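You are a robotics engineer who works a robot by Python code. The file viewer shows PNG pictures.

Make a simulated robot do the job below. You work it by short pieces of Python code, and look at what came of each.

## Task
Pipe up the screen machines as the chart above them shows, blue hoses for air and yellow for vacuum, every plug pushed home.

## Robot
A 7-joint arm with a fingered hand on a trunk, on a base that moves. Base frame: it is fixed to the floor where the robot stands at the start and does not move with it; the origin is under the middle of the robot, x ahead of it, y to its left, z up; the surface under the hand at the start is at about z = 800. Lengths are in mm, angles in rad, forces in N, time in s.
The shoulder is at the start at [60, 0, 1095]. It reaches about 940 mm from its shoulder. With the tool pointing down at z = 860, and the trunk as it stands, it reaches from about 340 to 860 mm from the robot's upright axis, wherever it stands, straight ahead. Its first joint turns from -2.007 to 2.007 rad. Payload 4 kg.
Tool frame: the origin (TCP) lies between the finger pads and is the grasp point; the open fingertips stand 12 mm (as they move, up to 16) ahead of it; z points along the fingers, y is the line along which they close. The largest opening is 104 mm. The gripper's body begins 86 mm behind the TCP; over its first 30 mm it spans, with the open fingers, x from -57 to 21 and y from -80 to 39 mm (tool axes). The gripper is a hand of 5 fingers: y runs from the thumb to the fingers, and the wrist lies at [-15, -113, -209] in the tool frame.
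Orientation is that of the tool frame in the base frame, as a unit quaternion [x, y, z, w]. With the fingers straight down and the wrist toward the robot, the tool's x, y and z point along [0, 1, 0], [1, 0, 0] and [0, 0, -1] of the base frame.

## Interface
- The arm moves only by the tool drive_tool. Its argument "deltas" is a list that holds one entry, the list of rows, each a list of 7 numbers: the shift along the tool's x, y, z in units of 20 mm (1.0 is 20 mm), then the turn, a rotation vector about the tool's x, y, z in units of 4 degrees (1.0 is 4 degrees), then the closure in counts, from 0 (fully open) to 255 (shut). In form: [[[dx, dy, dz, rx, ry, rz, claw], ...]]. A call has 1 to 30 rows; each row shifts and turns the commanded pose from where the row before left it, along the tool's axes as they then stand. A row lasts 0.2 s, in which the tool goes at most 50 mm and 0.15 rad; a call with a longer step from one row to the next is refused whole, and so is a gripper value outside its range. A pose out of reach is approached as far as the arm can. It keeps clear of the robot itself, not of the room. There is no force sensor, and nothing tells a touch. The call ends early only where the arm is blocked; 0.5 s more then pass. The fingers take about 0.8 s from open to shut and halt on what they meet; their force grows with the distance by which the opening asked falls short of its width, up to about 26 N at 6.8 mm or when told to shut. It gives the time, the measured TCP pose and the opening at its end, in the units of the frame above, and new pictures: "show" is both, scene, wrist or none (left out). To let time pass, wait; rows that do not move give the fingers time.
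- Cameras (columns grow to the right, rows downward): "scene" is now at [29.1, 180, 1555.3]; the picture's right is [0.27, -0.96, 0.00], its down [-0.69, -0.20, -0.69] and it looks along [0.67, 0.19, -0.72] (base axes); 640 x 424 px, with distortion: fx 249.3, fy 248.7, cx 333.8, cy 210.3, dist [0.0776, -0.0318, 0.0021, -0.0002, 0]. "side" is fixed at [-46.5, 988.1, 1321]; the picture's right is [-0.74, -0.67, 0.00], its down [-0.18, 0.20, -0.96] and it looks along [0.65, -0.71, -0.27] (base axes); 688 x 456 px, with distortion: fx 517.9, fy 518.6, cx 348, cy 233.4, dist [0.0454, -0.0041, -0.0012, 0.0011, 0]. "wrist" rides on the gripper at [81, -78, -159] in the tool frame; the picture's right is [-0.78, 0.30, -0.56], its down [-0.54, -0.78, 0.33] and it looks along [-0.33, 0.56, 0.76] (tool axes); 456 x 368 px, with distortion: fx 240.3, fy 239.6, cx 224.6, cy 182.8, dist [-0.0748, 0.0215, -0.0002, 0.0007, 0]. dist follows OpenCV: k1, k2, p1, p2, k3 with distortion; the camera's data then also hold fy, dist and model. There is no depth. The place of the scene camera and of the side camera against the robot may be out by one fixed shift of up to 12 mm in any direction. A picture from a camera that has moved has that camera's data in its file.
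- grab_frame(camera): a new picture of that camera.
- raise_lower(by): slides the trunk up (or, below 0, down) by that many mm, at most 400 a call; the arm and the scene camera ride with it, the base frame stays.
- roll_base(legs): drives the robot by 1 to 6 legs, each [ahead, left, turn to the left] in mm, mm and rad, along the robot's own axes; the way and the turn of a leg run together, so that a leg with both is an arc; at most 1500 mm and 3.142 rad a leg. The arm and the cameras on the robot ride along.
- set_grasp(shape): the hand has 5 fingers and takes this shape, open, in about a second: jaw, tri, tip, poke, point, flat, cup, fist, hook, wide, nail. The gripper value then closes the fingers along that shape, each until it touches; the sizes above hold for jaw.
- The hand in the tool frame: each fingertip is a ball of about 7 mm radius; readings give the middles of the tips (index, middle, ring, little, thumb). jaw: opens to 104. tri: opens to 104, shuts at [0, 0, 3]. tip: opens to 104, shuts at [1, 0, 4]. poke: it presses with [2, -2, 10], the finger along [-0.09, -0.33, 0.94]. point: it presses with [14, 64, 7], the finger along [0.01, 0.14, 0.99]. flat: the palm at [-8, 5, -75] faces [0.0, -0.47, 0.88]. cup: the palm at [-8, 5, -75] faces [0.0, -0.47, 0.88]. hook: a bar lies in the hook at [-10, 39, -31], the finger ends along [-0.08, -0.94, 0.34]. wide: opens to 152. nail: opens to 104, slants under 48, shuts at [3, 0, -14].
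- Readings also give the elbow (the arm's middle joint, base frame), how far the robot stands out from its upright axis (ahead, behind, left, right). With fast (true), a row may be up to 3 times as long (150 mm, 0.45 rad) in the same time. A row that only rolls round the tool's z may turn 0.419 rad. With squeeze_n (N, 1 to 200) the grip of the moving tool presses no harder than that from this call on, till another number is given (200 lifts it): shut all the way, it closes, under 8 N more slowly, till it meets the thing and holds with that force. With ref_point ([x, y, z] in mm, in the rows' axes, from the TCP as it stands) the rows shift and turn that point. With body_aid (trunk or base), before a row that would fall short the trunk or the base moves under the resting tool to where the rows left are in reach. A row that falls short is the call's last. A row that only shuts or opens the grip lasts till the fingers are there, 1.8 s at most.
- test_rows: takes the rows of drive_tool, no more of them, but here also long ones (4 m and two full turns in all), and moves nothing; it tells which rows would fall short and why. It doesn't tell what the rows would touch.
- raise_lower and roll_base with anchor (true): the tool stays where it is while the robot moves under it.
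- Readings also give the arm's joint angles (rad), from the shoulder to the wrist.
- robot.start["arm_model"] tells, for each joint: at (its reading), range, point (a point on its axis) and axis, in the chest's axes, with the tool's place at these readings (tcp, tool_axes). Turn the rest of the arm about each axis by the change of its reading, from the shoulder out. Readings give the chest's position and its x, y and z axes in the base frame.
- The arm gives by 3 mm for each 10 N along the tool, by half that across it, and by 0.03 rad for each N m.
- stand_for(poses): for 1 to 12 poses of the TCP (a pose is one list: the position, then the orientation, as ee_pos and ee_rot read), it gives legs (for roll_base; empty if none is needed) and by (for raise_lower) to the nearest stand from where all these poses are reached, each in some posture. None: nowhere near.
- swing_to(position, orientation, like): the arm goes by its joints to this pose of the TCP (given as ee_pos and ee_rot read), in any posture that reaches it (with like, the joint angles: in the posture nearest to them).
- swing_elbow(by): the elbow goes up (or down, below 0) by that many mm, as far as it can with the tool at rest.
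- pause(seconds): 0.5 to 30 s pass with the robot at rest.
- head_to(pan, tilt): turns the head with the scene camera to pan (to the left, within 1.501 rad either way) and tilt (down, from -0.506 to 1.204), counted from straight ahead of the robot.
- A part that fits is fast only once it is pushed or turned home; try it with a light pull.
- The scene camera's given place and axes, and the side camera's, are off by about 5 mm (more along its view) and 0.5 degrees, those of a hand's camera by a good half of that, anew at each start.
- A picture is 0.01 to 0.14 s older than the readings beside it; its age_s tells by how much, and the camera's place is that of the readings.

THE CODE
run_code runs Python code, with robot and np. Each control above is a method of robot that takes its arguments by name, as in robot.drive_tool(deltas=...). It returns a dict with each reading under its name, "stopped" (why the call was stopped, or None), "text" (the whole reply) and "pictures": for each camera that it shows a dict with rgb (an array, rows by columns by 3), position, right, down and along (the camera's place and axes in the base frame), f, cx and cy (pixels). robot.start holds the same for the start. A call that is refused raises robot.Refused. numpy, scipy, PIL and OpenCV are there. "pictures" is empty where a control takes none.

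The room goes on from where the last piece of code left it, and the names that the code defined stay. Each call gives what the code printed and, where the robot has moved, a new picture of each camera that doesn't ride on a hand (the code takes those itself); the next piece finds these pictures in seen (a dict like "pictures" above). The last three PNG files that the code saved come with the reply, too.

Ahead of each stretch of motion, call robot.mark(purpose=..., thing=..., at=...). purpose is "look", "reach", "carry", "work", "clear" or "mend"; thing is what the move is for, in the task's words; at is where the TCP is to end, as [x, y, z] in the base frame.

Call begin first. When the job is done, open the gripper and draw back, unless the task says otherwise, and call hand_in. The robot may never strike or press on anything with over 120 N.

Request:
begin()

```text
The code runs in /workdir/runs/start0.
time: 0.0
ee_pos: [429.3, 343.1, 1281.3]
ee_rot: [0.707, 0.707, -0.001, -0.001]
finger_gap: 103.5
shape: jaw
fingertips: [[5.9, 58.1, 3.1], [-11.9, 58.9, 3.2], [-28.1, 58.8, 0.0], [-42.9, 56.5, -18.8], [-0.1, -59.9, 1.9]]
joint angles: [-0.543, 0.213, 0.466, 1.225, -0.632, 1.361, 0.998]
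elbow: [124.8, 37.1, 1438.3]
trunk travel left (down, up): [-675.0, 315.0]
robot x, y, heading: [-0.2, -0.4, -0.002]
stands out: [505.0, 276.0, 382.0, 276.0]
chest position: [1.3, 0.9, 1095.9]
chest axes: [[1.0, 0.0, -0.0008], [0.0, 1.0, -0.0015], [0.0008, 0.0015, 1.0]]
head pan, tilt: [0.276, 0.803]
at 0 s; pictures: scene, side
```

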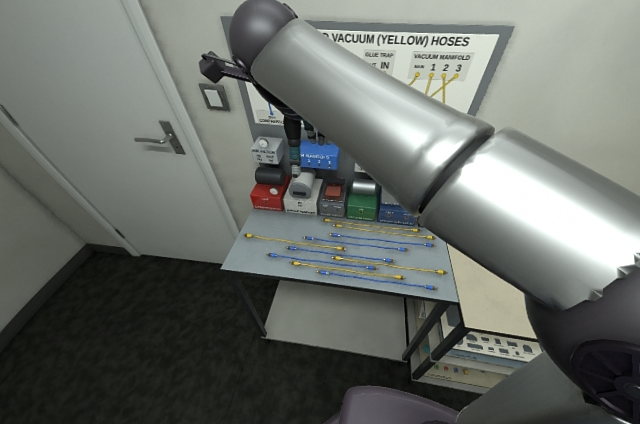

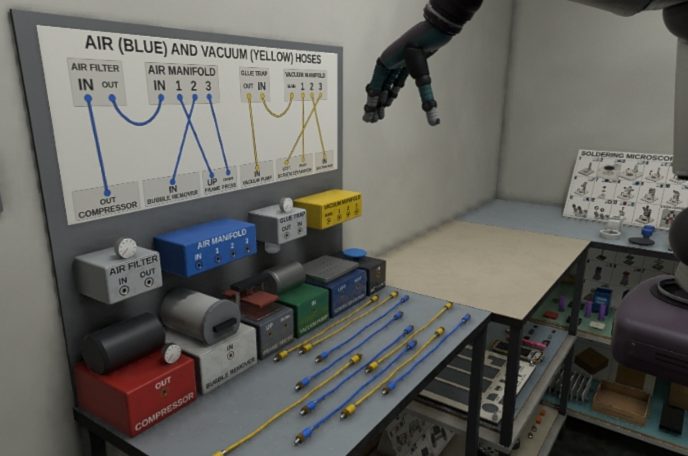

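```python
import cv2, json
from PIL import Image
print(robot.start.keys())
print({k:v for k,v in robot.start.items() if k not in ('pictures','text')})
for c,p in robot.start['pictures'].items():
    print(c,{k:(v if k!='rgb' else v.shape) for k,v in p.items()})
def save(img,name,s=1,box=None):
    if box is not None:
        x0,y0,x1,y1=box; img=img[y0:y1,x0:x1]
    im=cv2.resize(img,None,fx=s,fy=s,interpolation=cv2.INTER_CUBIC)
    Image.fromarray(im).save(name)
w=robot.grab_frame(camera='wrist')
print(w.keys())
P0=robot.start['pictures']
save(P0['side']['rgb'],'a.png',4,(20,10,360,240))
save(P0['side']['rgb'],'b.png',3,(50,170,500,456))
save(w['pictures']['wrist']['rgb'],'c.png',2)
print({k:(v if k!='rgb' else v.shape) for k,v in w['pictures']['wrist'].items()})
```

```text
dict_keys(['stopped', 'text', 'time', 'ee_pos', 'ee_rot', 'finger_gap', 'shape', 'fingertips', 'joint angles', 'elbow', 'trunk travel left (down, up)', 'robot x, y, heading', 'stands out', 'chest position', 'chest axes', 'head pan, tilt', 'pictures', 'arm_model'])
{'stopped': None, 'time': 0.0, 'ee_pos': [429.3, 343.1, 1281.3], 'ee_rot': [0.707, 0.707, -0.001, -0.001], 'finger_gap': 103.5, 'shape': 'jaw', 'fingertips': [[5.9, 58.1, 3.1], [-11.9, 58.9, 3.2], [-28.1, 58.8, 0.0], [-42.9, 56.5, -18.8], [-0.1, -59.9, 1.9]], 'joint angles': [-0.543, 0.213, 0.466, 1.225, -0.632, 1.361, 0.998], 'elbow': [124.8, 37.1, 1438.3], 'trunk travel left (down, up)': [-675.0, 315.0], 'robot x, y, heading': [-0.2, -0.4, -0.002], 'stands out': [505.0, 276.0, 382.0, 276.0], 'chest position': [1.3, 0.9, 1095.9], 'chest axes': [[1.0, 0.0, -0.0008], [0.0, 1.0, -0.0015], [0.0008, 0.0015, 1.0]], 'head pan, tilt': [0.276, 0.803], 'arm_model': {'at': [-0.54245, 0.21241, 0.46513, 1.2247, -0.63216, 1.36205, 0.99833], 'range': [[-1.95477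, 1.95477], [-0.31416, 2.70526], [-2.56563, 2.56563], [0.03491, 2.6529], [-2.86234, 2.86234], [-2.00713, 2.00713], [-3.00197, 3.00197]], 'point': [[59.2, -1.5, -99.8], [59.1, -1.6, 0.2], [78.0, 9.6, 102.8], [122.0, 35.9, 342.4], [183.3, 128.0, 359.9], [313.5, 323.8, 397.1], [355.7, 324.0, 341.2]], 'axis': [[0.0008, 0.0015, -1.0], [-0.5162, 0.8565, 0.0008], [0.1797, 0.1074, 0.9778], [-0.837, 0.539, 0.0947], [0.5472, 0.8223, 0.1561], [-0.6715, 0.5427, -0.5046], [0.6023, 0.0029, -0.7983]], 'slides': [False, False, False, False, False, False, False], 'tcp': [427.1, 339.5, 187.9], 'tool_axes': [[-0.0008, 1.0, 0.003], [1.0, 0.0008, 0.0006], [0.0006, 0.003, -1.0]]}}
scene {'position': array([  29.1,  180. , 1555.3]), 'right': array([ 0.2725, -0.9622,  0.0012]), 'down': array([-0.693 , -0.1971, -0.6935]), 'along': array([ 0.6675,  0.1881, -0.7205]), 'f': 249.3, 'cx': 333.8, 'cy': 210.3, 'fy': 248.7, 'dist': array([ 0.0776, -0.0318,  0.0021, -0.0002,  0.    ]), 'model': 'radial', 'age_s': 0.031, 'rgb': (424, 640, 3)}
wrist {'position': array([ 352. ,  424.8, 1441.3]), 'right': array([ 0.2964, -0.7755,  0.5574]), 'down': array([-0.7768, -0.5353, -0.3316]), 'along': array([ 0.5556, -0.3347, -0.7611]), 'f': 240.3, 'cx': 224.6, 'cy': 182.8, 'fy': 239.6, 'dist': array([-0.0748,  0.0215, -0.0002,  0.0007,  0.    ]), 'model': 'radial', 'age_s': 0.024, 'rgb': (368, 456, 3)}
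side {'position': array([ -46.5,  988.1, 1321. ]), 'right': array([-0.7406, -0.6719,  0.    ]), 'down': array([-0.1827,  0.2014, -0.9623]), 'along': array([ 0.6466, -0.7127, -0.2719]), 'f': 517.9, 'cx': 348.0, 'cy': 233.4, 'fy': 518.6, 'dist': array([ 0.0454, -0.0041, -0.0012,  0.0011,  0.    ]), 'model': 'radial', 'age_s': 0.048, 'rgb': (456, 688, 3)}
dict_keys(['stopped', 'text', 'taken', 'pictures'])
{'position': array([ 352. ,  424.8, 1441.3]), 'right': array([ 0.2964, -0.7755,  0.5574]), 'down': array([-0.7768, -0.5353, -0.3316]), 'along': array([ 0.5556, -0.3347, -0.7611]), 'f': 240.3, 'cx': 224.6, 'cy': 182.8, 'fy': 239.6, 'dist': array([-0.0748,  0.0215, -0.0002,  0.0007,  0.    ]), 'model': 'radial', 'age_s': 0.024, 'rgb': (368, 456, 3)}
at 0 s; pictures: a.png, b.png, c.png
```

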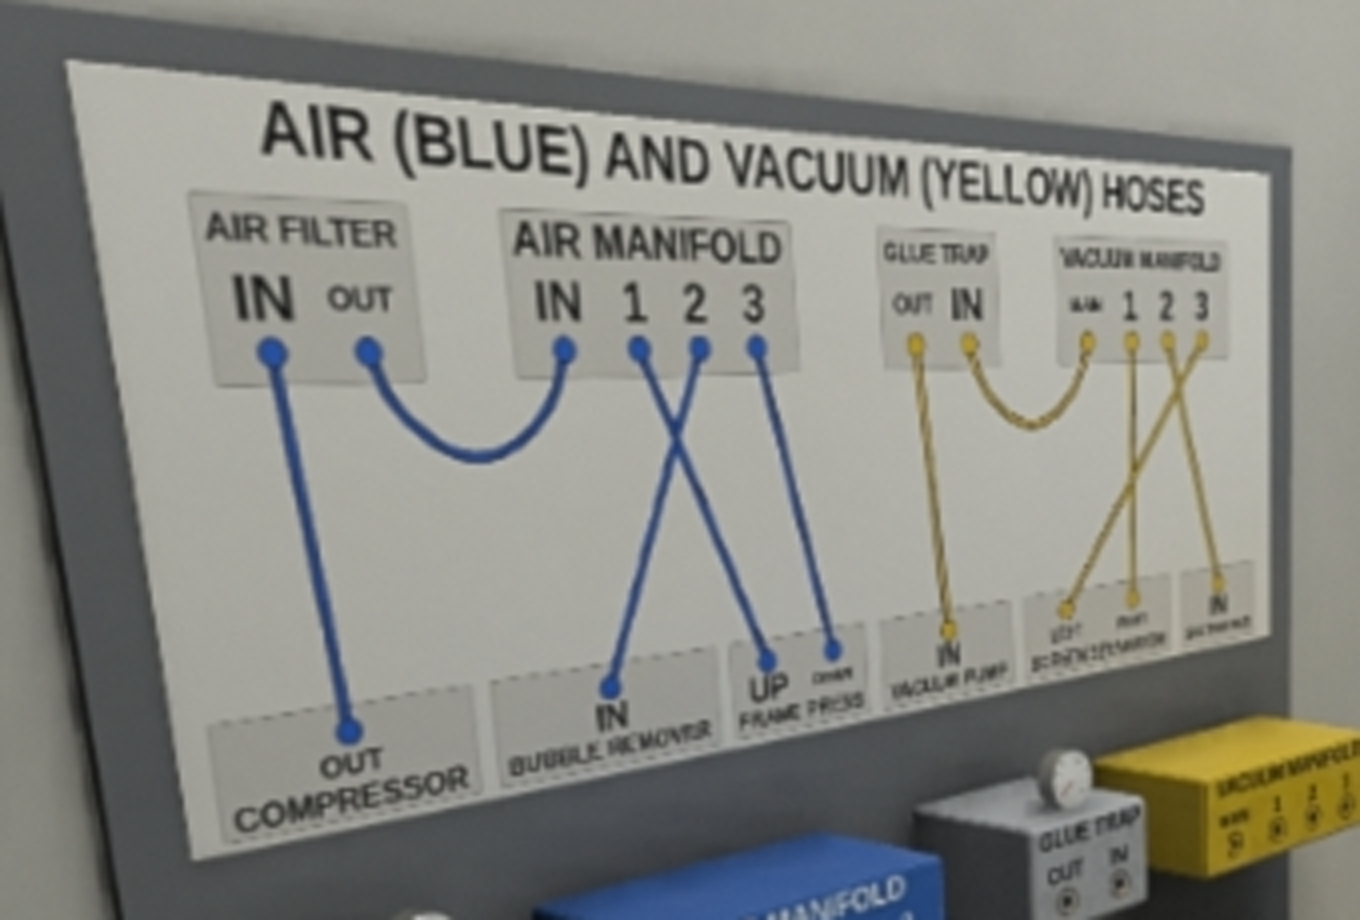

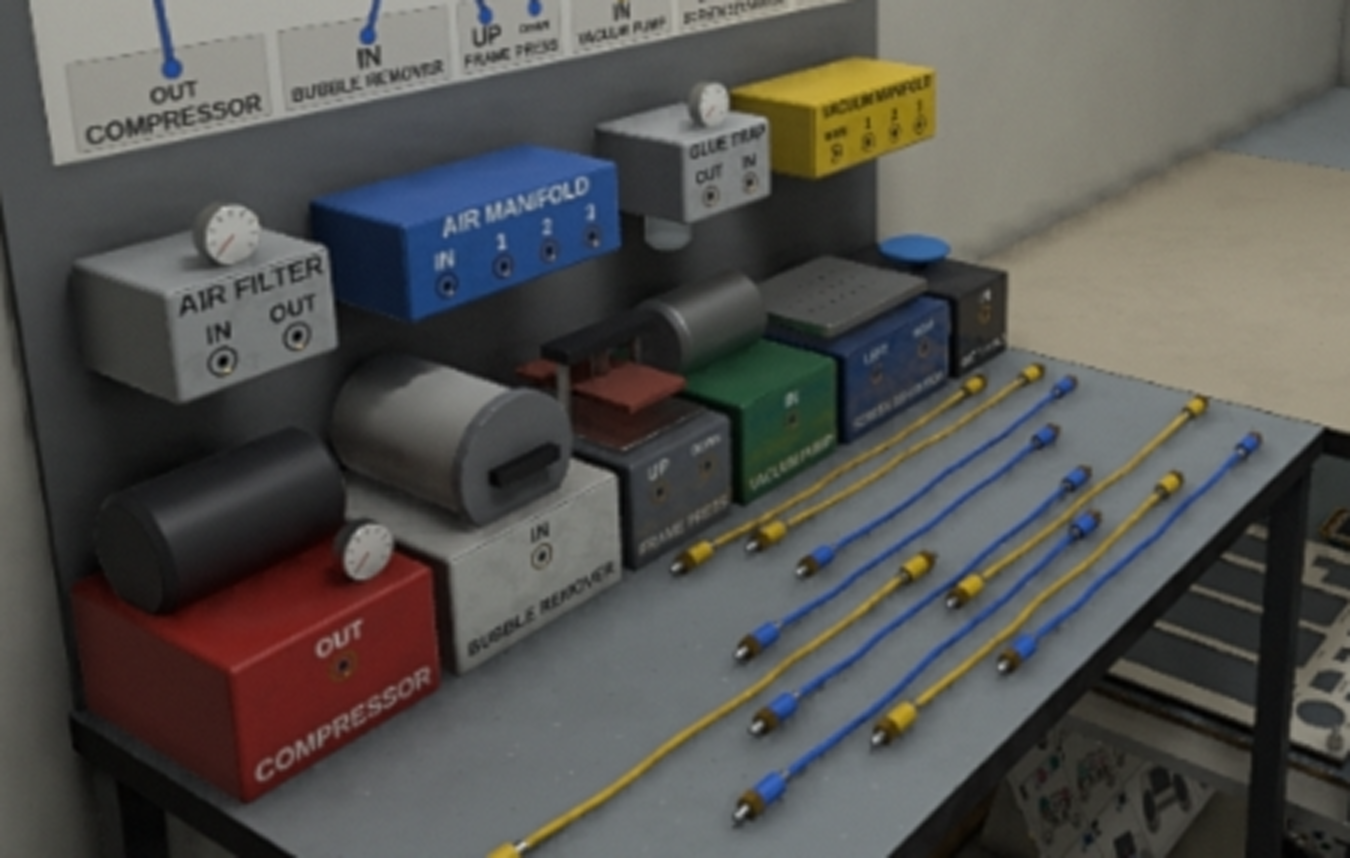

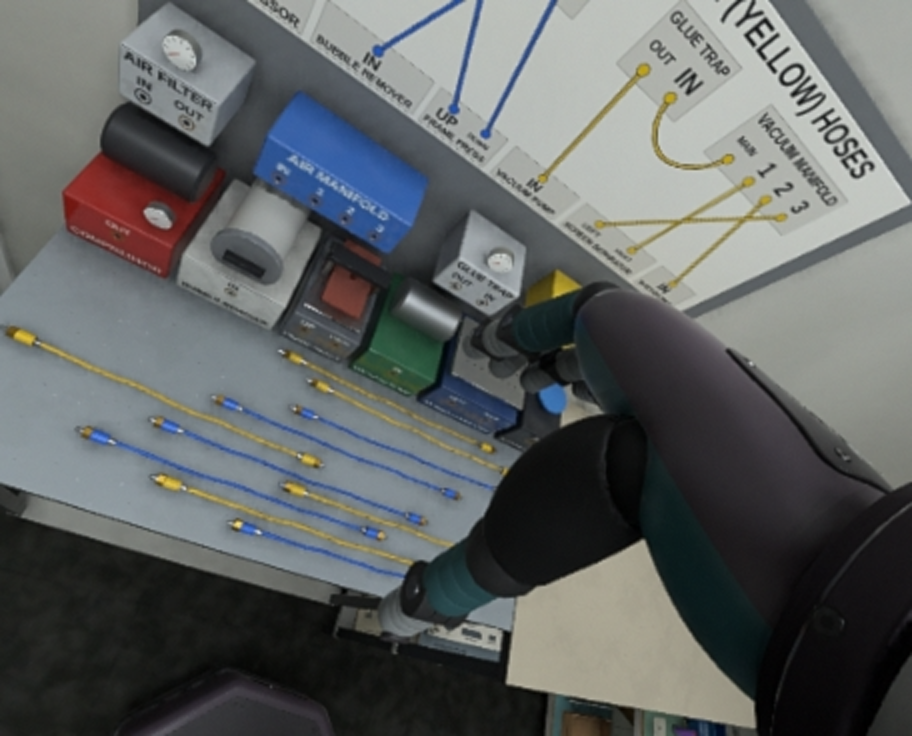

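```python
from scipy.spatial.transform import Rotation as Rot
from scipy.optimize import least_squares
def grab(cam,n=1):
    ims=[];p=None
    for i in range(n):
        p=robot.grab_frame(camera=cam)['pictures'][cam]; ims.append(p['rgb'].astype(np.float32))
    p=dict(p); p['rgbf']=np.mean(ims,0); p['rgb']=np.clip(p['rgbf']+.5,0,255).astype(np.uint8); p['std']=float(np.std(ims,0).mean())
    return p
def Kof(p): return np.array([[p['f'],0,p['cx']],[0,p['fy'],p['cy']],[0,0,1.]])
def Rof(p):
    R=np.array([p['right'],p['down'],p['along']],float); u,s,vt=np.linalg.svd(R); return u@vt
def proj(p,X):
    X=np.atleast_2d(np.array(X,float)); c=(X-p['position'])@Rof(p).T
    x=c[:,0]/c[:,2];y=c[:,1]/c[:,2];k1,k2,p1,p2,k3=p['dist'];r2=x*x+y*y
    d=1+k1*r2+k2*r2*r2+k3*r2**3
    xd=x*d+2*p1*x*y+p2*(r2+2*x*x); yd=y*d+p1*(r2+2*y*y)+2*p2*x*y
    return np.stack([p['f']*xd+p['cx'],p['fy']*yd+p['cy']],1)
def ray(p,uv):
    uv=np.array(uv,float).reshape(-1,1,2)
    n=cv2.undistortPointsIter(uv,Kof(p),np.array(p['dist'],float),None,None,(cv2.TERM_CRITERIA_COUNT|cv2.TERM_CRITERIA_EPS,50,1e-9)).reshape(-1,2)
    d=np.c_[n,np.ones(len(n))]@Rof(p); return d/np.linalg.norm(d,axis=1,keepdims=True)
def onplane(p,uv,ax,val):
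    d=ray(p,uv); t=(val-p['position'][ax])/d[:,ax]; return p['position']+d*t[:,None]
def tri(obs):
    A=np.zeros((3,3));b=np.zeros(3)
    for p,uv in obs:
        d=ray(p,uv)[0];M=np.eye(3)-np.outer(d,d);A+=M;b+=M@p['position']
    X=np.linalg.solve(A,b)
    return X,[np.round(proj(p,X)[0]-uv,1).tolist() for p,uv in obs]
def zoom(p,box,s,name,marks=None,gam=1.0,step=None):
    img=p['rgb'] if isinstance(p,dict) else p
    x0,y0,x1,y1=box
    sub=img[y0:y1,x0:x1].astype(np.float32)
    if gam!=1: sub=255*(sub/255)**gam
    im=cv2.resize(sub,None,fx=s,fy=s,interpolation=cv2.INTER_CUBIC); im=np.clip(im,0,255).astype(np.uint8).copy()
    step=step or (10 if s>=5 else 20)
    for x in range((x0//step+1)*step,x1,step):
        X=int((x-x0+.5)*s); cv2.line(im,(X,0),(X,8),(255,0,255),1); cv2.putText(im,str(x),(X-12,20),0,.38,(255,0,255),1)
    for y in range((y0//step+1)*step,y1,step):
        Y=int((y-y0+.5)*s); cv2.line(im,(0,Y),(8,Y),(255,0,255),1); cv2.putText(im,str(y),(10,Y+4),0,.38,(255,0,255),1)
    if marks is not None:
        for m in marks:
            cv2.drawMarker(im,(int((m[0]-x0+.5)*s),int((m[1]-y0+.5)*s)),(0,255,0),cv2.MARKER_CROSS,9,1)
    Image.fromarray(im).save(name)
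S0=grab('side',8);C0=grab('scene',8);W0=grab('wrist',8)
print(S0['std'],C0['std'],W0['std'])
zoom(C0,(210,130,470,310),5,'a.png')
zoom(W0,(0,0,300,300),4,'b.png')
zoom(S0,(190,180,500,456),4,'c.png')
```

```text
0.6907777786254883 0.7086693048477173 5.680300712585449
at 0 s; pictures: a.png, b.png, c.png
```

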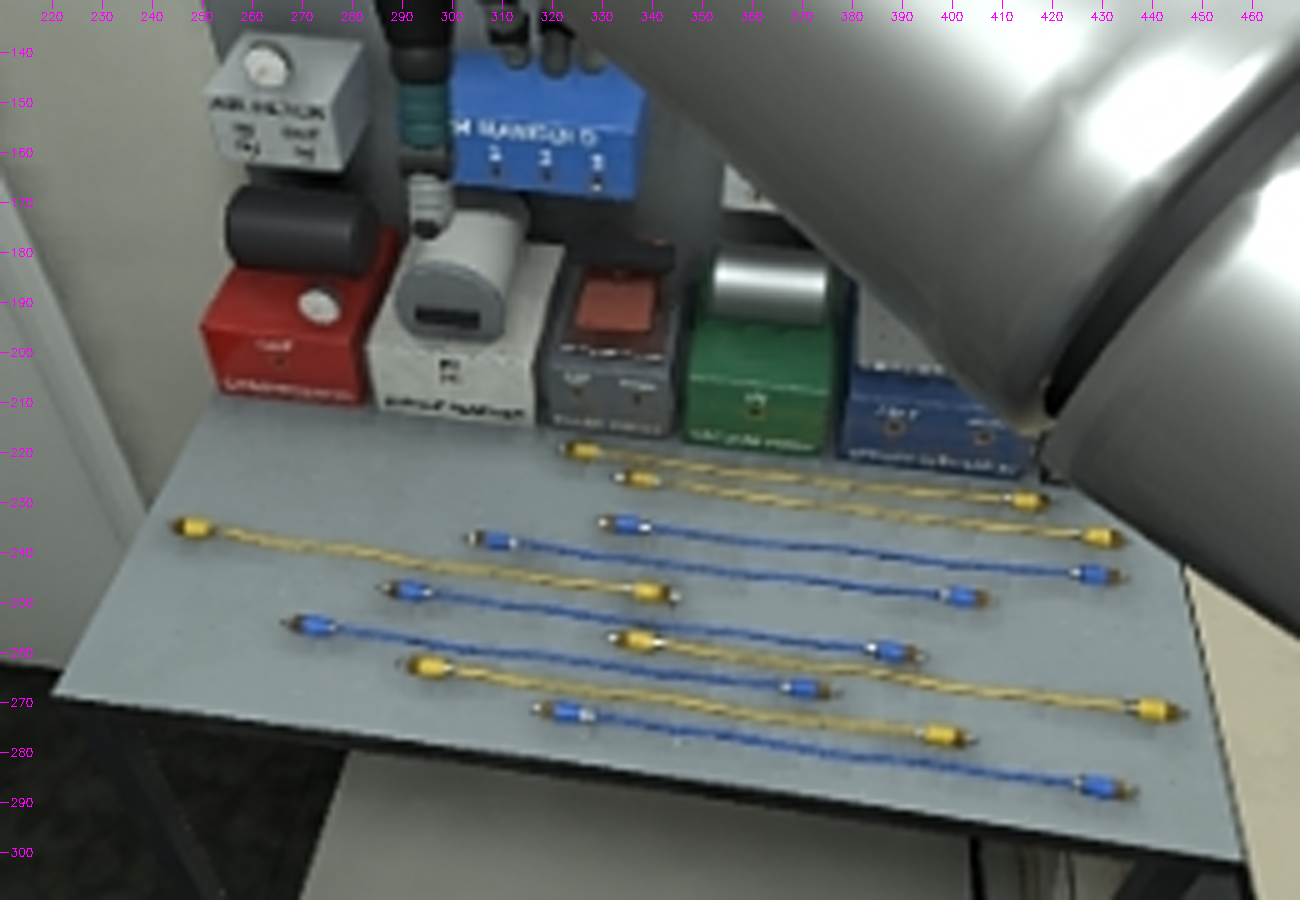

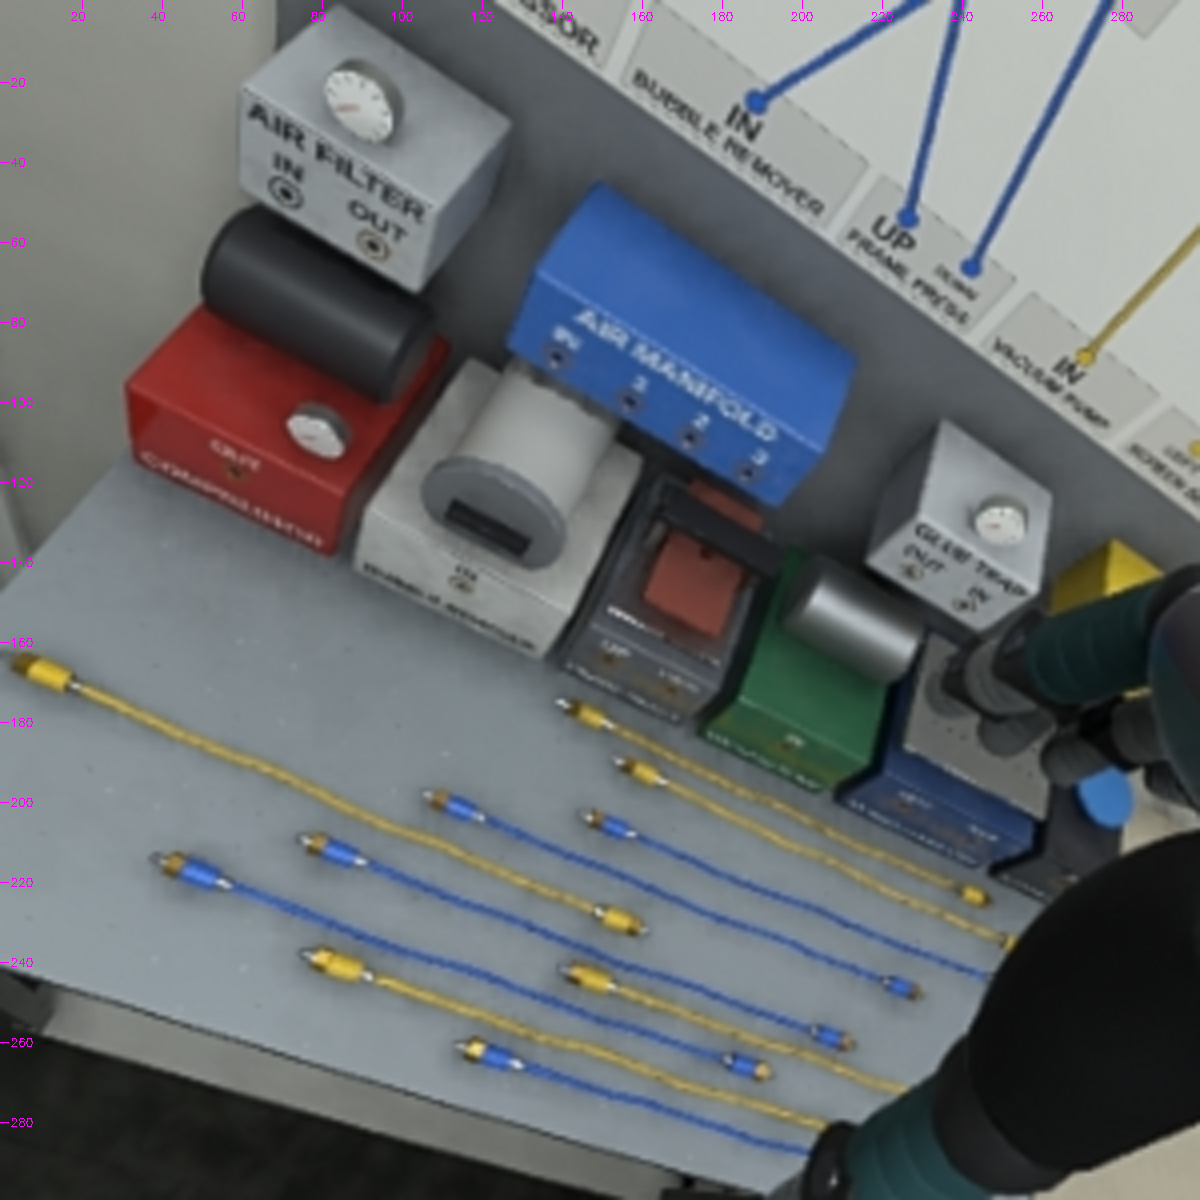

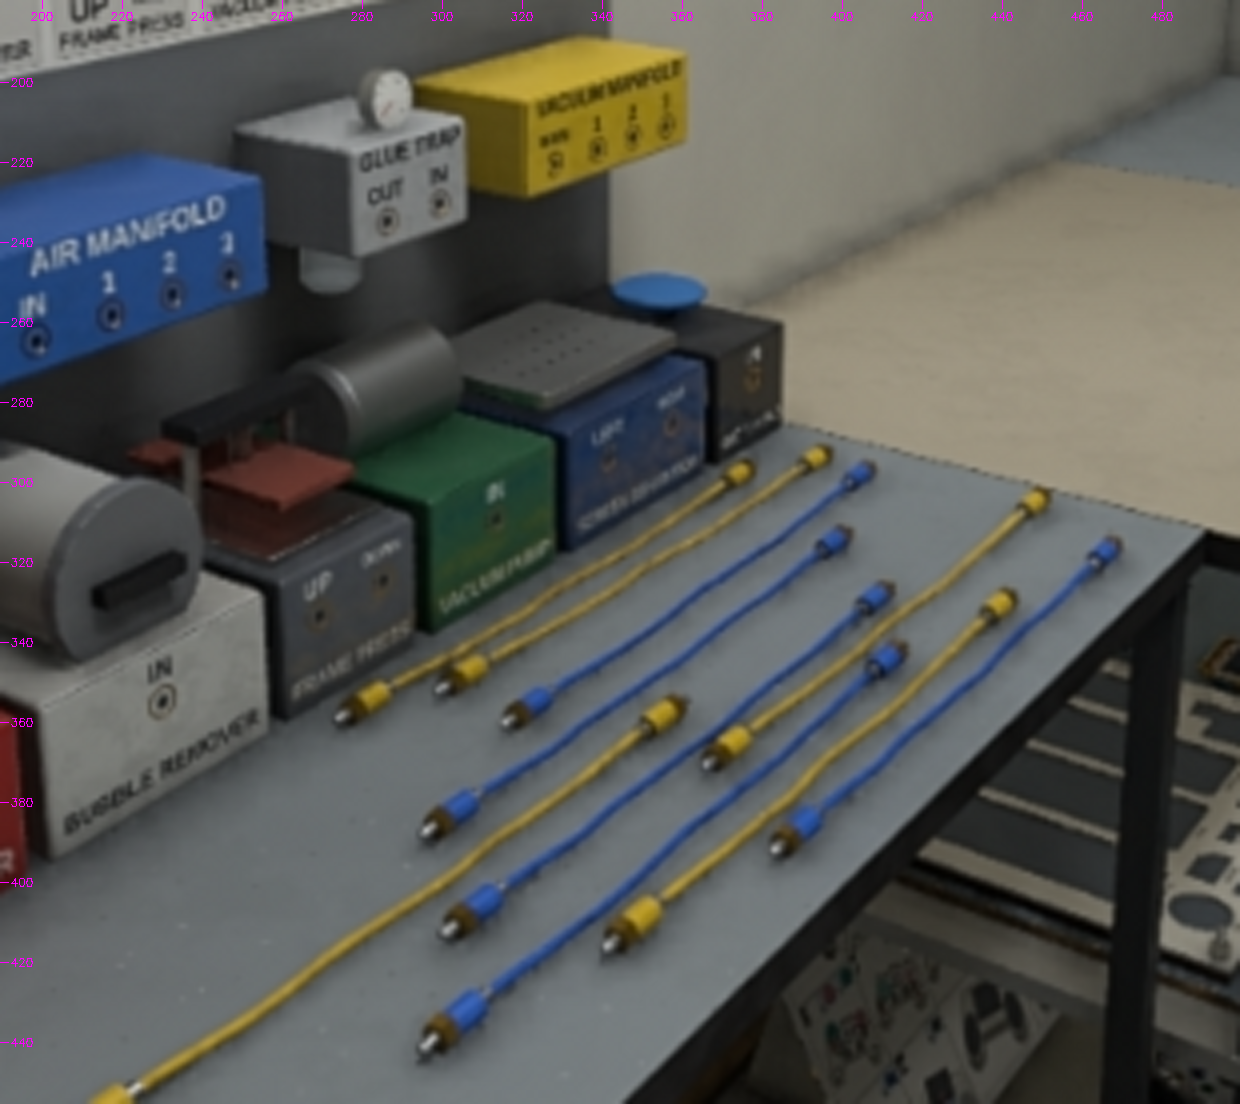

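```python
def uz(X,Y,x0,y0,s): return np.array([x0+X/s-.5,y0+Y/s-.5])
sc=dict(cOUT=(280,360),bIN=(450,378),UP=(577,392),DOWN=(637,398),pIN=(755,410),LEFT=(894,427),RIGHT=(984,436),fIN=(248,148),fOUT=(305,153),A1=(496,171),A2=(546,176),A3=(597,181),
 Y1L=(582,451),Y1R=(1027,500),Y2L=(642,479),Y2R=(1101,538),B1L=(624,524),B1R=(1098,575),B2L=(495,541),B2R=(965,597),Y3L=(196,527),Y3R=(652,592),B3L=(411,591),B3R=(891,652),Y4L=(640,640),Y4R=(1156,711),B4L=(316,626),B4R=(805,689),Y5L=(429,667),Y5R=(943,735),B5L=(569,712),B5R=(1100,787))
wr=dict(fIN=(285,193),fOUT=(373,246),AIN=(557,358),A1=(630,400),A2=(692,437),A3=(748,471),gOUT=(911,570),gIN=(963,605),cOUT=(235,471),bIN=(461,584),UP=(609,659),DOWN=(671,689),pIN=(787,751),
 Y1L=(592,716),Y1R=(972,894),Y2L=(645,773),B1L=(617,826),B2L=(460,808),B2R=(901,987),Y3L=(49,675),Y3R=(619,919),B3L=(340,852),B3R=(830,1037),Y4L=(594,979),B4L=(200,874),B4R=(745,1066),Y5L=(345,967),B5L=(498,1057))
sd=dict(AIN=(37,341),A1=(112,315),A2=(173,295),A3=(230,275),gOUT=(387,221),gIN=(440,203),MAIN=(556,163),V1=(598,149),V2=(632,137),V3=(666,126),bIN=(162,702),UP=(320,616),DOWN=(383,582),pIN=(496,519),LEFT=(610,459),RIGHT=(672,426),sIN=(753,378),
 Y1L=(372,697),Y1R=(738,473),Y2L=(470,670),Y2R=(816,458),B1L=(537,703),B1R=(858,474),B2L=(459,806),B2R=(832,543),Y3R=(661,714),B3L=(483,902),B3R=(873,598),Y4L=(733,743),Y4R=(1034,501),B4L=(466,1009),B4R=(884,660),Y5L=(641,917),Y5R=(998,604),B5L=(803,826),B5R=(1104,552))
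O={'C':{k:uz(*v,210,130,5) for k,v in sc.items()},'W':{k:uz(*v,0,0,4) for k,v in wr.items()},'S':{k:uz(*v,190,180,4) for k,v in sd.items()}}
for k,v in dict(fIN=(222,361),fOUT=(296,336),cOUT=(343,665)).items(): O['S'][k]=uz(*v,50,170,3)
CAM={'C':C0,'W':W0,'S':S0}
names=[k for k in set(list(sc)+list(wr)+list(sd)) if sum(k in O[c] for c in O)>=2]; names.sort()
X0={k:tri([(CAM[c],O[c][k]) for c in O if k in O[c]]) for k in names}
def adj(p,d):
    q=dict(p); R=Rot.from_rotvec(d[3:6]).as_matrix()
    q['position']=p['position']+d[:3]
    for a in ('right','down','along'): q[a]=R@p[a]
    return q
def res(v):
    r=[];cams={c:adj(CAM[c],v[6*i:6*i+6]) for i,c in enumerate('CWS')}
    X=v[18:].reshape(-1,3)
    for c in 'CWS':
        idx=[i for i,k in enumerate(names) if k in O[c]]
        r+=list(((proj(cams[c],X[idx])-np.array([O[c][names[i]] for i in idx]))/.35).ravel())
    for i,(a,b) in enumerate([(7,.008),(2.5,.005),(7,.008)]):
        r+=list(v[6*i:6*i+3]/a)+list(v[6*i+3:6*i+6]/b)
    z=np.array([X[i,2] for i,k in enumerate(names) if k[0] in 'YB' and k[-1] in 'LR']); r+=list((z-z.mean())/.5)
    return np.array(r)
sol=least_squares(res,np.r_[np.zeros(18),np.array([X0[k][0] for k in names]).ravel()])
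print(np.round(sol.x[:18].reshape(3,6),4), np.sqrt(np.mean(sol.fun**2)))
PT={k:sol.x[18:].reshape(-1,3)[i] for i,k in enumerate(names)}
for k in names: print(k,np.round(PT[k],1),np.round(X0[k][0],1),X0[k][1])
CA={c:adj(CAM[c],sol.x[6*i:6*i+6]) for i,c in enumerate('CWS')}
```

```text
[[ 5.4969e+00 -5.9708e+00  8.1895e+00 -3.1000e-03  2.0000e-03 -2.1000e-03]
 [-7.0880e-01  7.8590e-01 -1.8952e+00  4.7000e-03 -6.0000e-04  1.2000e-03]
 [ 6.1700e-02 -1.9140e-01  6.6686e+00 -3.7000e-03  7.7000e-03 -5.4000e-03]] 0.5218730839099023
A1 [ 743.3  467.6 1016.9] [ 744.5  472.  1013.3] [[1.6, -1.3], [-3.5, -0.8], [1.7, 0.8]]
A2 [ 748.8  429.5 1016.4] [ 749.4  434.1 1013.3] [[1.8, -1.4], [-3.9, -0.8], [1.8, 0.6]]
A3 [ 753.1  392.5 1016.9] [ 754.   396.9 1013.6] [[1.7, -1.5], [-3.6, -0.7], [1.8, 0.6]]
AIN [ 737.4  510.7 1016.5] [ 748.   510.6 1009.8] [[-0.0, -1.2], [1.2, 0.8]]
B1L [606.5 327.5 811.5] [607.2 332.2 808.5] [[2.2, -1.2], [-3.9, -1.0], [2.4, 0.1]]
B1R [658.  -15.9 811.6] [658.6  -5.2 806.6] [[-0.2, -1.6], [1.8, 1.6]]
B2L [565.  419.1 811.7] [565.5 423.3 808. ] [[1.7, -1.3], [-3.2, -1.1], [2.9, 1.1]]
B2R [609.9  76.  811.4] [611.6  79.7 807.5] [[1.6, -1.4], [-3.0, -1.4], [3.1, -0.1]]
B3L [505.3 462.3 811.6] [505.8 466.5 807.5] [[1.8, -1.2], [-3.4, -0.9], [2.8, 1.2]]
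B3R [549.2 120.  811.7] [549.7 124.6 809.2] [[1.9, -1.6], [-3.4, -1.4], [3.4, -0.1]]
B4L [459.5 515.4 811.8] [459.6 519.5 807.8] [[1.7, -1.2], [-3.4, -1.0], [3.1, 1.5]]
B4R [503.9 173.2 811.5] [504.7 177.  807.9] [[1.9, -1.6], [-3.4, -1.5], [3.6, 0.1]]
B5L [442.2 323.4 811.1] [443.4 326.6 805.9] [[1.8, -1.2], [-3.3, -1.5], [3.5, 0.4]]
B5R [486.1 -19.2 811.7] [486.6  -8.1 807.3] [[-0.2, -1.8], [2.0, 1.4]]
DOWN [698.9 345.7 852.5] [700.3 350.  849.2] [[1.6, -1.0], [-2.9, -1.1], [2.3, 0.5]]
LEFT [723.4 145.9 852.7] [722.7 156.9 849.3] [[-0.1, -1.1], [1.3, 1.3]]
RIGHT [733.3  78.6 851.5] [733.3  89.6 847.8] [[-0.1, -1.0], [1.1, 1.2]]
UP [692.2 392.7 853. ] [693.2 397.1 849.8] [[1.7, -1.0], [-3.2, -1.2], [2.4, 0.6]]
Y1L [669.2 380.1 811.7] [669.2 385.1 809.5] [[2.0, -1.2], [-3.7, -1.2], [2.7, 0.5]]
Y1R [713.7  37.3 811.8] [713.9  43.  810.7] [[1.4, -1.3], [-2.5, -1.1], [2.6, 0.0]]
Y2L [653.4 327.6 811.6] [654.1 332.1 808.7] [[1.8, -1.2], [-3.2, -1.3], [2.8, 0.5]]
Y2R [693.1 -18.  811.7] [693.3  -6.6 807.5] [[-0.1, -1.5], [1.6, 1.5]]
Y3L [515.5 640.  811.6] [513.4 642.7 808.2] [[1.8, -0.4], [-3.7, -0.1]]
Y3R [552.  294.9 811.6] [553.1 298.5 807.3] [[1.5, -1.4], [-2.8, -1.1], [3.1, 0.8]]
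Y4L [509.2 291.8 811.6] [510.2 295.6 807.7] [[1.7, -1.3], [-3.0, -1.2], [3.0, 0.5]]
Y4R [553.6 -54.2 811.7] [553.9 -42.9 807.2] [[-0.2, -1.9], [2.0, 1.5]]
Y5L [449.6 424.9 811.5] [449.8 429.1 807.7] [[2.1, -1.2], [-3.8, -1.2], [3.2, 0.8]]
Y5R [494.9  79.5 811.7] [494.8  90.4 807.7] [[-0.1, -1.7], [2.1, 1.6]]
bIN [679.5 495.9 852.9] [680.6 500.4 849.2] [[1.6, -1.0], [-3.1, -1.2], [2.2, 1.0]]
cOUT [661.4 635.5 852.9] [662.2 640.1 849.1] [[1.5, -0.9], [-3.3, -1.3], [2.2, 1.5]]
fIN [ 719.8  655.3 1016.3] [ 720.5  660.1 1012.5] [[1.6, -1.2], [-3.9, -1.1], [1.6, 1.7]]
fOUT [ 725.8  611.7 1016.1] [ 726.5  616.5 1012.4] [[1.6, -1.2], [-3.9, -1.2], [1.8, 1.5]]
gIN [ 771.2  234.3 1018.4] [ 787.   227.1 1009.4] [[-0.0, -1.3], [1.4, 0.6]]
gOUT [ 768.7  275.8 1017.3] [ 783.8  270.  1008.6] [[0.0, -1.2], [1.2, 0.6]]
pIN [709.7 252.2 853.3] [710.2 256.7 851.1] [[1.7, -0.9], [-3.1, -1.9], [3.1, 0.1]]
at 0 s; pictures: none, as the robot has not moved
```

```python
import time
th=np.mean([np.arctan2(PT[h+'R'][0]-PT[h+'L'][0],PT[h+'L'][1]-PT[h+'R'][1]) for h in 'Y1 Y2 Y3 Y4 Y5 B1 B2 B3 B4 B5'.split()])
print(np.degrees(th))
def mkT(th): return np.array([[np.cos(th),np.sin(th),0],[-np.sin(th),np.cos(th),0],[0,0,1]])
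T=mkT(th)
for k in names: print(k,np.round(T@PT[k],1))
def onu(p,uv,u):
    d=ray(p,uv)@T.T; o=T@p['position']; t=(u-o[0])/d[:,0]; return o+d*t[:,None]
for k in ['gOUT','gIN','MAIN','V1','V2','V3']: print(k,np.round(onu(CA['S'],O['S'][k],798),1))
for k in ['pIN','LEFT','RIGHT','sIN']: print(k,np.round(onu(CA['S'],O['S'][k],737.3),1))
print('table corners',[np.round(T@onplane(CA['C'],uz(*q,210,130,5),2,801.5)[0]) for q in [(55,695),(1243,860),(212,397)]])
zoom(C0,(180,0,360,190),6,'a.png',gam=.7)
zoom(S0,(340,0,540,140),6,'b.png',gam=.6)
zoom(S0,(280,390,370,456),14,'c.png',gam=.8)
```

```text
7.275438005693485
A1 [ 796.6  369.7 1016.9]
A2 [ 797.1  331.2 1016.4]
A3 [ 796.7  294.  1016.9]
AIN [ 796.2  413.2 1016.5]
B1L [643.  248.  811.5]
B1R [650.7 -99.1 811.6]
B2L [613.5 344.2 811.7]
B2R [614.6  -1.8 811.4]
B3L [559.7 394.6 811.6]
B3R [560.   49.5 811.7]
B4L [521.1 453.  811.8]
B4R [521.8 108.  811.5]
B5L [479.6 264.8 811.1]
B5R [479.8 -80.6 811.7]
DOWN [737.1 254.4 852.5]
LEFT [736.1  53.1 852.7]
RIGHT [737.4 -14.9 851.5]
UP [736.3 301.8 853. ]
Y1L [712.  292.3 811.7]
Y1R [712.7 -53.4 811.8]
Y2L [689.6 242.2 811.6]
Y2R [ 685.2 -105.6  811.7]
Y3L [592.4 569.5 811.6]
Y3R [584.9 222.6 811.6]
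Y4L [542.1 224.9 811.6]
Y4R [ 542.3 -123.9  811.7]
Y5L [499.8 364.5 811.5]
Y5R [501.   16.2 811.7]
bIN [736.8 405.8 852.9]
cOUT [736.5 546.6 852.9]
fIN [ 797.   558.8 1016.3]
fOUT [ 797.5  514.8 1016.1]
gIN [ 794.7  134.7 1018.4]
gOUT [ 797.5  176.2 1017.3]
pIN [736.  160.3 853.3]
gOUT [[ 798.   175.3 1016.8]]
gIN [[ 798.   130.7 1016.9]]
MAIN [[ 798.    22.7 1017.4]]
V1 [[ 798.   -20.5 1017.4]]
V2 [[ 798.   -57.3 1017.7]]
V3 [[ 798.   -95.7 1017.4]]
pIN [[737.3 160.  852.8]]
LEFT [[737.3  51.1 851.5]]
RIGHT [[737.3 -15.4 851. ]]
sIN [[ 737.3 -111.1  853.7]]
table corners [array([450., 613., 802.]), array([ 451., -163.,  802.]), array([735., 615., 802.])]
at 0 s; pictures: a.png, b.png, c.png
```

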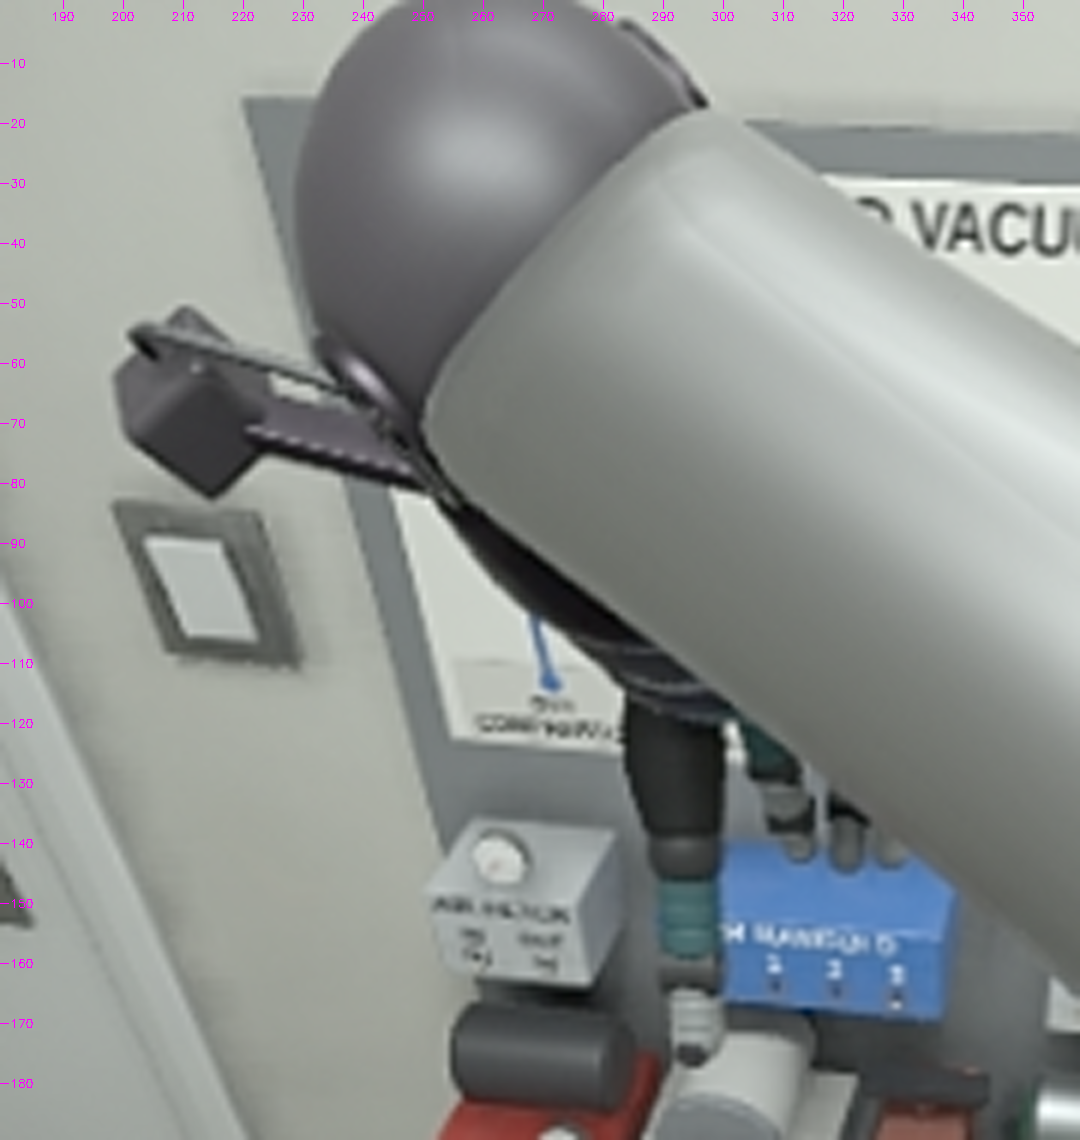

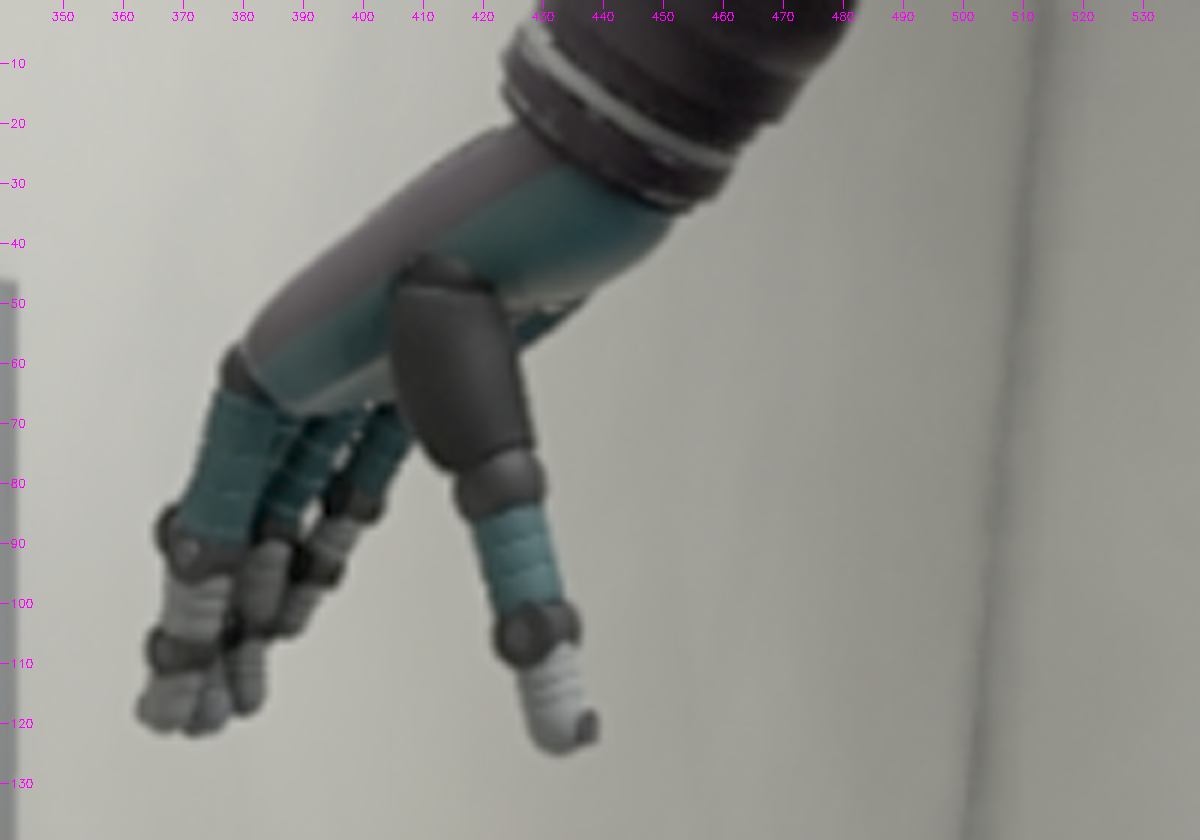

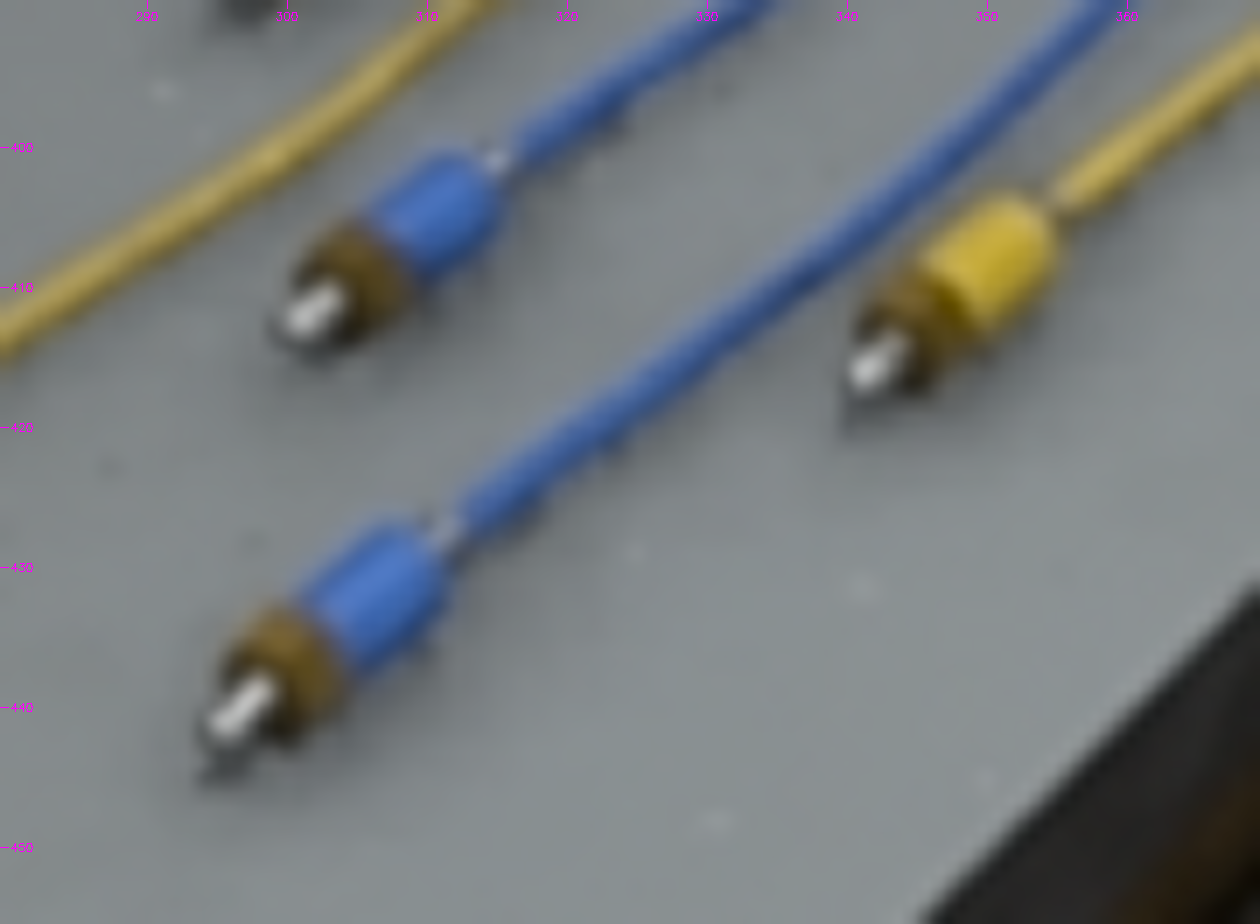

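```python
AM=robot.start['arm_model']
q0=np.array(AM['at']);JP=np.array(AM['point']);JA=np.array(AM['axis']);JA/=np.linalg.norm(JA,axis=1,keepdims=True);JR=np.array(AM['range'])
tcp0=np.array(AM['tcp']);R0=np.array(AM['tool_axes']).T; u_,s_,vt_=np.linalg.svd(R0);R0=u_@vt_
def rod(a,t):
    K=np.array([[0,-a[2],a[1]],[a[2],0,-a[0]],[-a[1],a[0],0]]);return np.eye(3)+np.sin(t)*K+(1-np.cos(t))*K@K
def fk(q):
    R=np.eye(3);t=np.zeros(3);pts=[];axs=[]
    for i in range(7):
        pts.append(R@JP[i]+t);axs.append(R@JA[i])
        Ri=rod(JA[i],q[i]-q0[i]); t=t+R@(JP[i]-Ri@JP[i]); R=R@Ri
    return R@tcp0+t,R@R0,np.array(pts),np.array(axs)
st=robot.start
Pt=np.array(st['ee_pos']);Rt=Rot.from_quat(st['ee_rot']).as_matrix()
def totool(p,uv,xv):
    d=ray(p,uv)[0]@Rt;o=(p['position']-Pt)@Rt;return o+d*(xv-o[0])/d[0]
for n,uv,xv in [('thCMC',(412,46),8),('thMCP',(423,80),4),('thIP',(429,105),2),('thTip',(433,119),0),('iMCP',(380,62),12),('iPIP',(371.5,90),9),('iDIP',(370,108),7),('iTip',(367,116.5),6)]:
    print(n,np.round(totool(CA['S'],uv,xv),1))
print(proj(CA['S'],Pt+np.array(st['fingertips'])@Rt.T))
# scene landmarks
for n,uv in dict(filtTopBackL=(74,263),filtTopFrontL=(165,297),filtBotFrontL=(177,402),filtTopFrontR=(325,247),AMtopFrontL=(404,231),AMbotFrontL=(413,322),AMtopFrontR=(615,163),AMbotFrontR=(620,247)).items():
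    print(n,np.round(onu(CA['S'],uz(*uv,50,170,3),798)[0]))
for n,uv in dict(cTopFrontL=(230,677),cBotFrontL=(248,800),cTopFrontR=(432,570),bTopFrontL=(447,557),bBotL=(457,672),bTopR=(617,474),bcylTop=(520,388),bcylBot=(490,527),handleL=(495,480),handleR=(557,452),gaugeC=(366,552),pressTopL=(625,459),pumpTopL=(742,410),sepTopL=(843,358),sTopL=(955,300),sTopR=(1006,272),sBotR=(1007,345)).items():
    print(n,np.round(onu(CA['S'],uz(*uv,50,170,3),737.3)[0]))
print('handle',np.round(T@tri([(CA['S'],uz(526,466,50,170,3)),(CA['C'],uz(447,319,210,130,5)),(CA['W'],uz(486,529,0,0,4))])[0]))
print('gauge c',np.round(T@tri([(CA['S'],uz(366,552,50,170,3)),(CA['C'],uz(318,305,210,130,5)),(CA['W'],uz(316,436,0,0,4))])[0]))
print('gauge f',np.round(T@tri([(CA['S'],uz(232,234,50,170,3)),(CA['C'],uz(265,68,210,130,5)),(CA['W'],uz(360,105,0,0,4))])[0]))
print('chart dot',np.round(T@tri([(CA['S'],uz(610,688,20,10,4)),(CA['W'],uz(756,102,0,0,4))])[0]))
print('chart dot',np.round(T@tri([(CA['S'],uz(767,661,20,10,4)),(CA['W'],uz(908,218,0,0,4))])[0]))
```

```text
thCMC [  8.  -24.3 -98.6]
thMCP [  4.  -42.8 -53.3]
thIP [  2.  -53.6 -19.5]
thTip [  0.  -60.2  -0.4]
iMCP [ 12.   29.1 -78.8]
iPIP [  9.   46.7 -39.2]
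iDIP [  7.   50.6 -12.6]
iTip [ 6.  57.2  0.5]
[[366.58398867 118.18485513]
 [373.38023146 117.76683136]
 [379.83193257 115.315752  ]
 [386.94099702 103.05126649]
 [432.77124901 120.65514994]]
filtTopBackL [ 798.  626. 1088.]
filtTopFrontL [ 798.  584. 1059.]
filtBotFrontL [ 798.  585. 1003.]
filtTopFrontR [ 798.  492. 1061.]
AMtopFrontL [ 798.  440. 1057.]
AMbotFrontL [ 798.  439. 1001.]
AMtopFrontR [ 798.  269. 1061.]
AMbotFrontR [ 798.  268. 1002.]
cTopFrontL [737. 609. 879.]
cBotFrontL [737. 607. 807.]
cTopFrontR [737. 485. 880.]
bTopFrontL [737. 474. 884.]
bBotL [737. 473. 809.]
bTopR [737. 339. 881.]
bcylTop [737. 414. 966.]
bcylBot [737. 443. 888.]
handleL [737. 437. 916.]
handleR [737. 388. 915.]
gaugeC [737. 526. 910.]
pressTopL [737. 332. 888.]
pumpTopL [737. 216. 880.]
sepTopL [737.  97. 880.]
sTopL [737. -62. 881.]
sTopR [ 737. -146.  882.]
sBotR [ 737. -151.  811.]
handle [746. 405. 910.]
gauge c [757. 513. 899.]
gauge f [ 811.  537. 1077.]
chart dot [ 886.  387. 1153.]
chart dot [ 886.  294. 1153.]
at 0 s; pictures: none, as the robot has not moved
```

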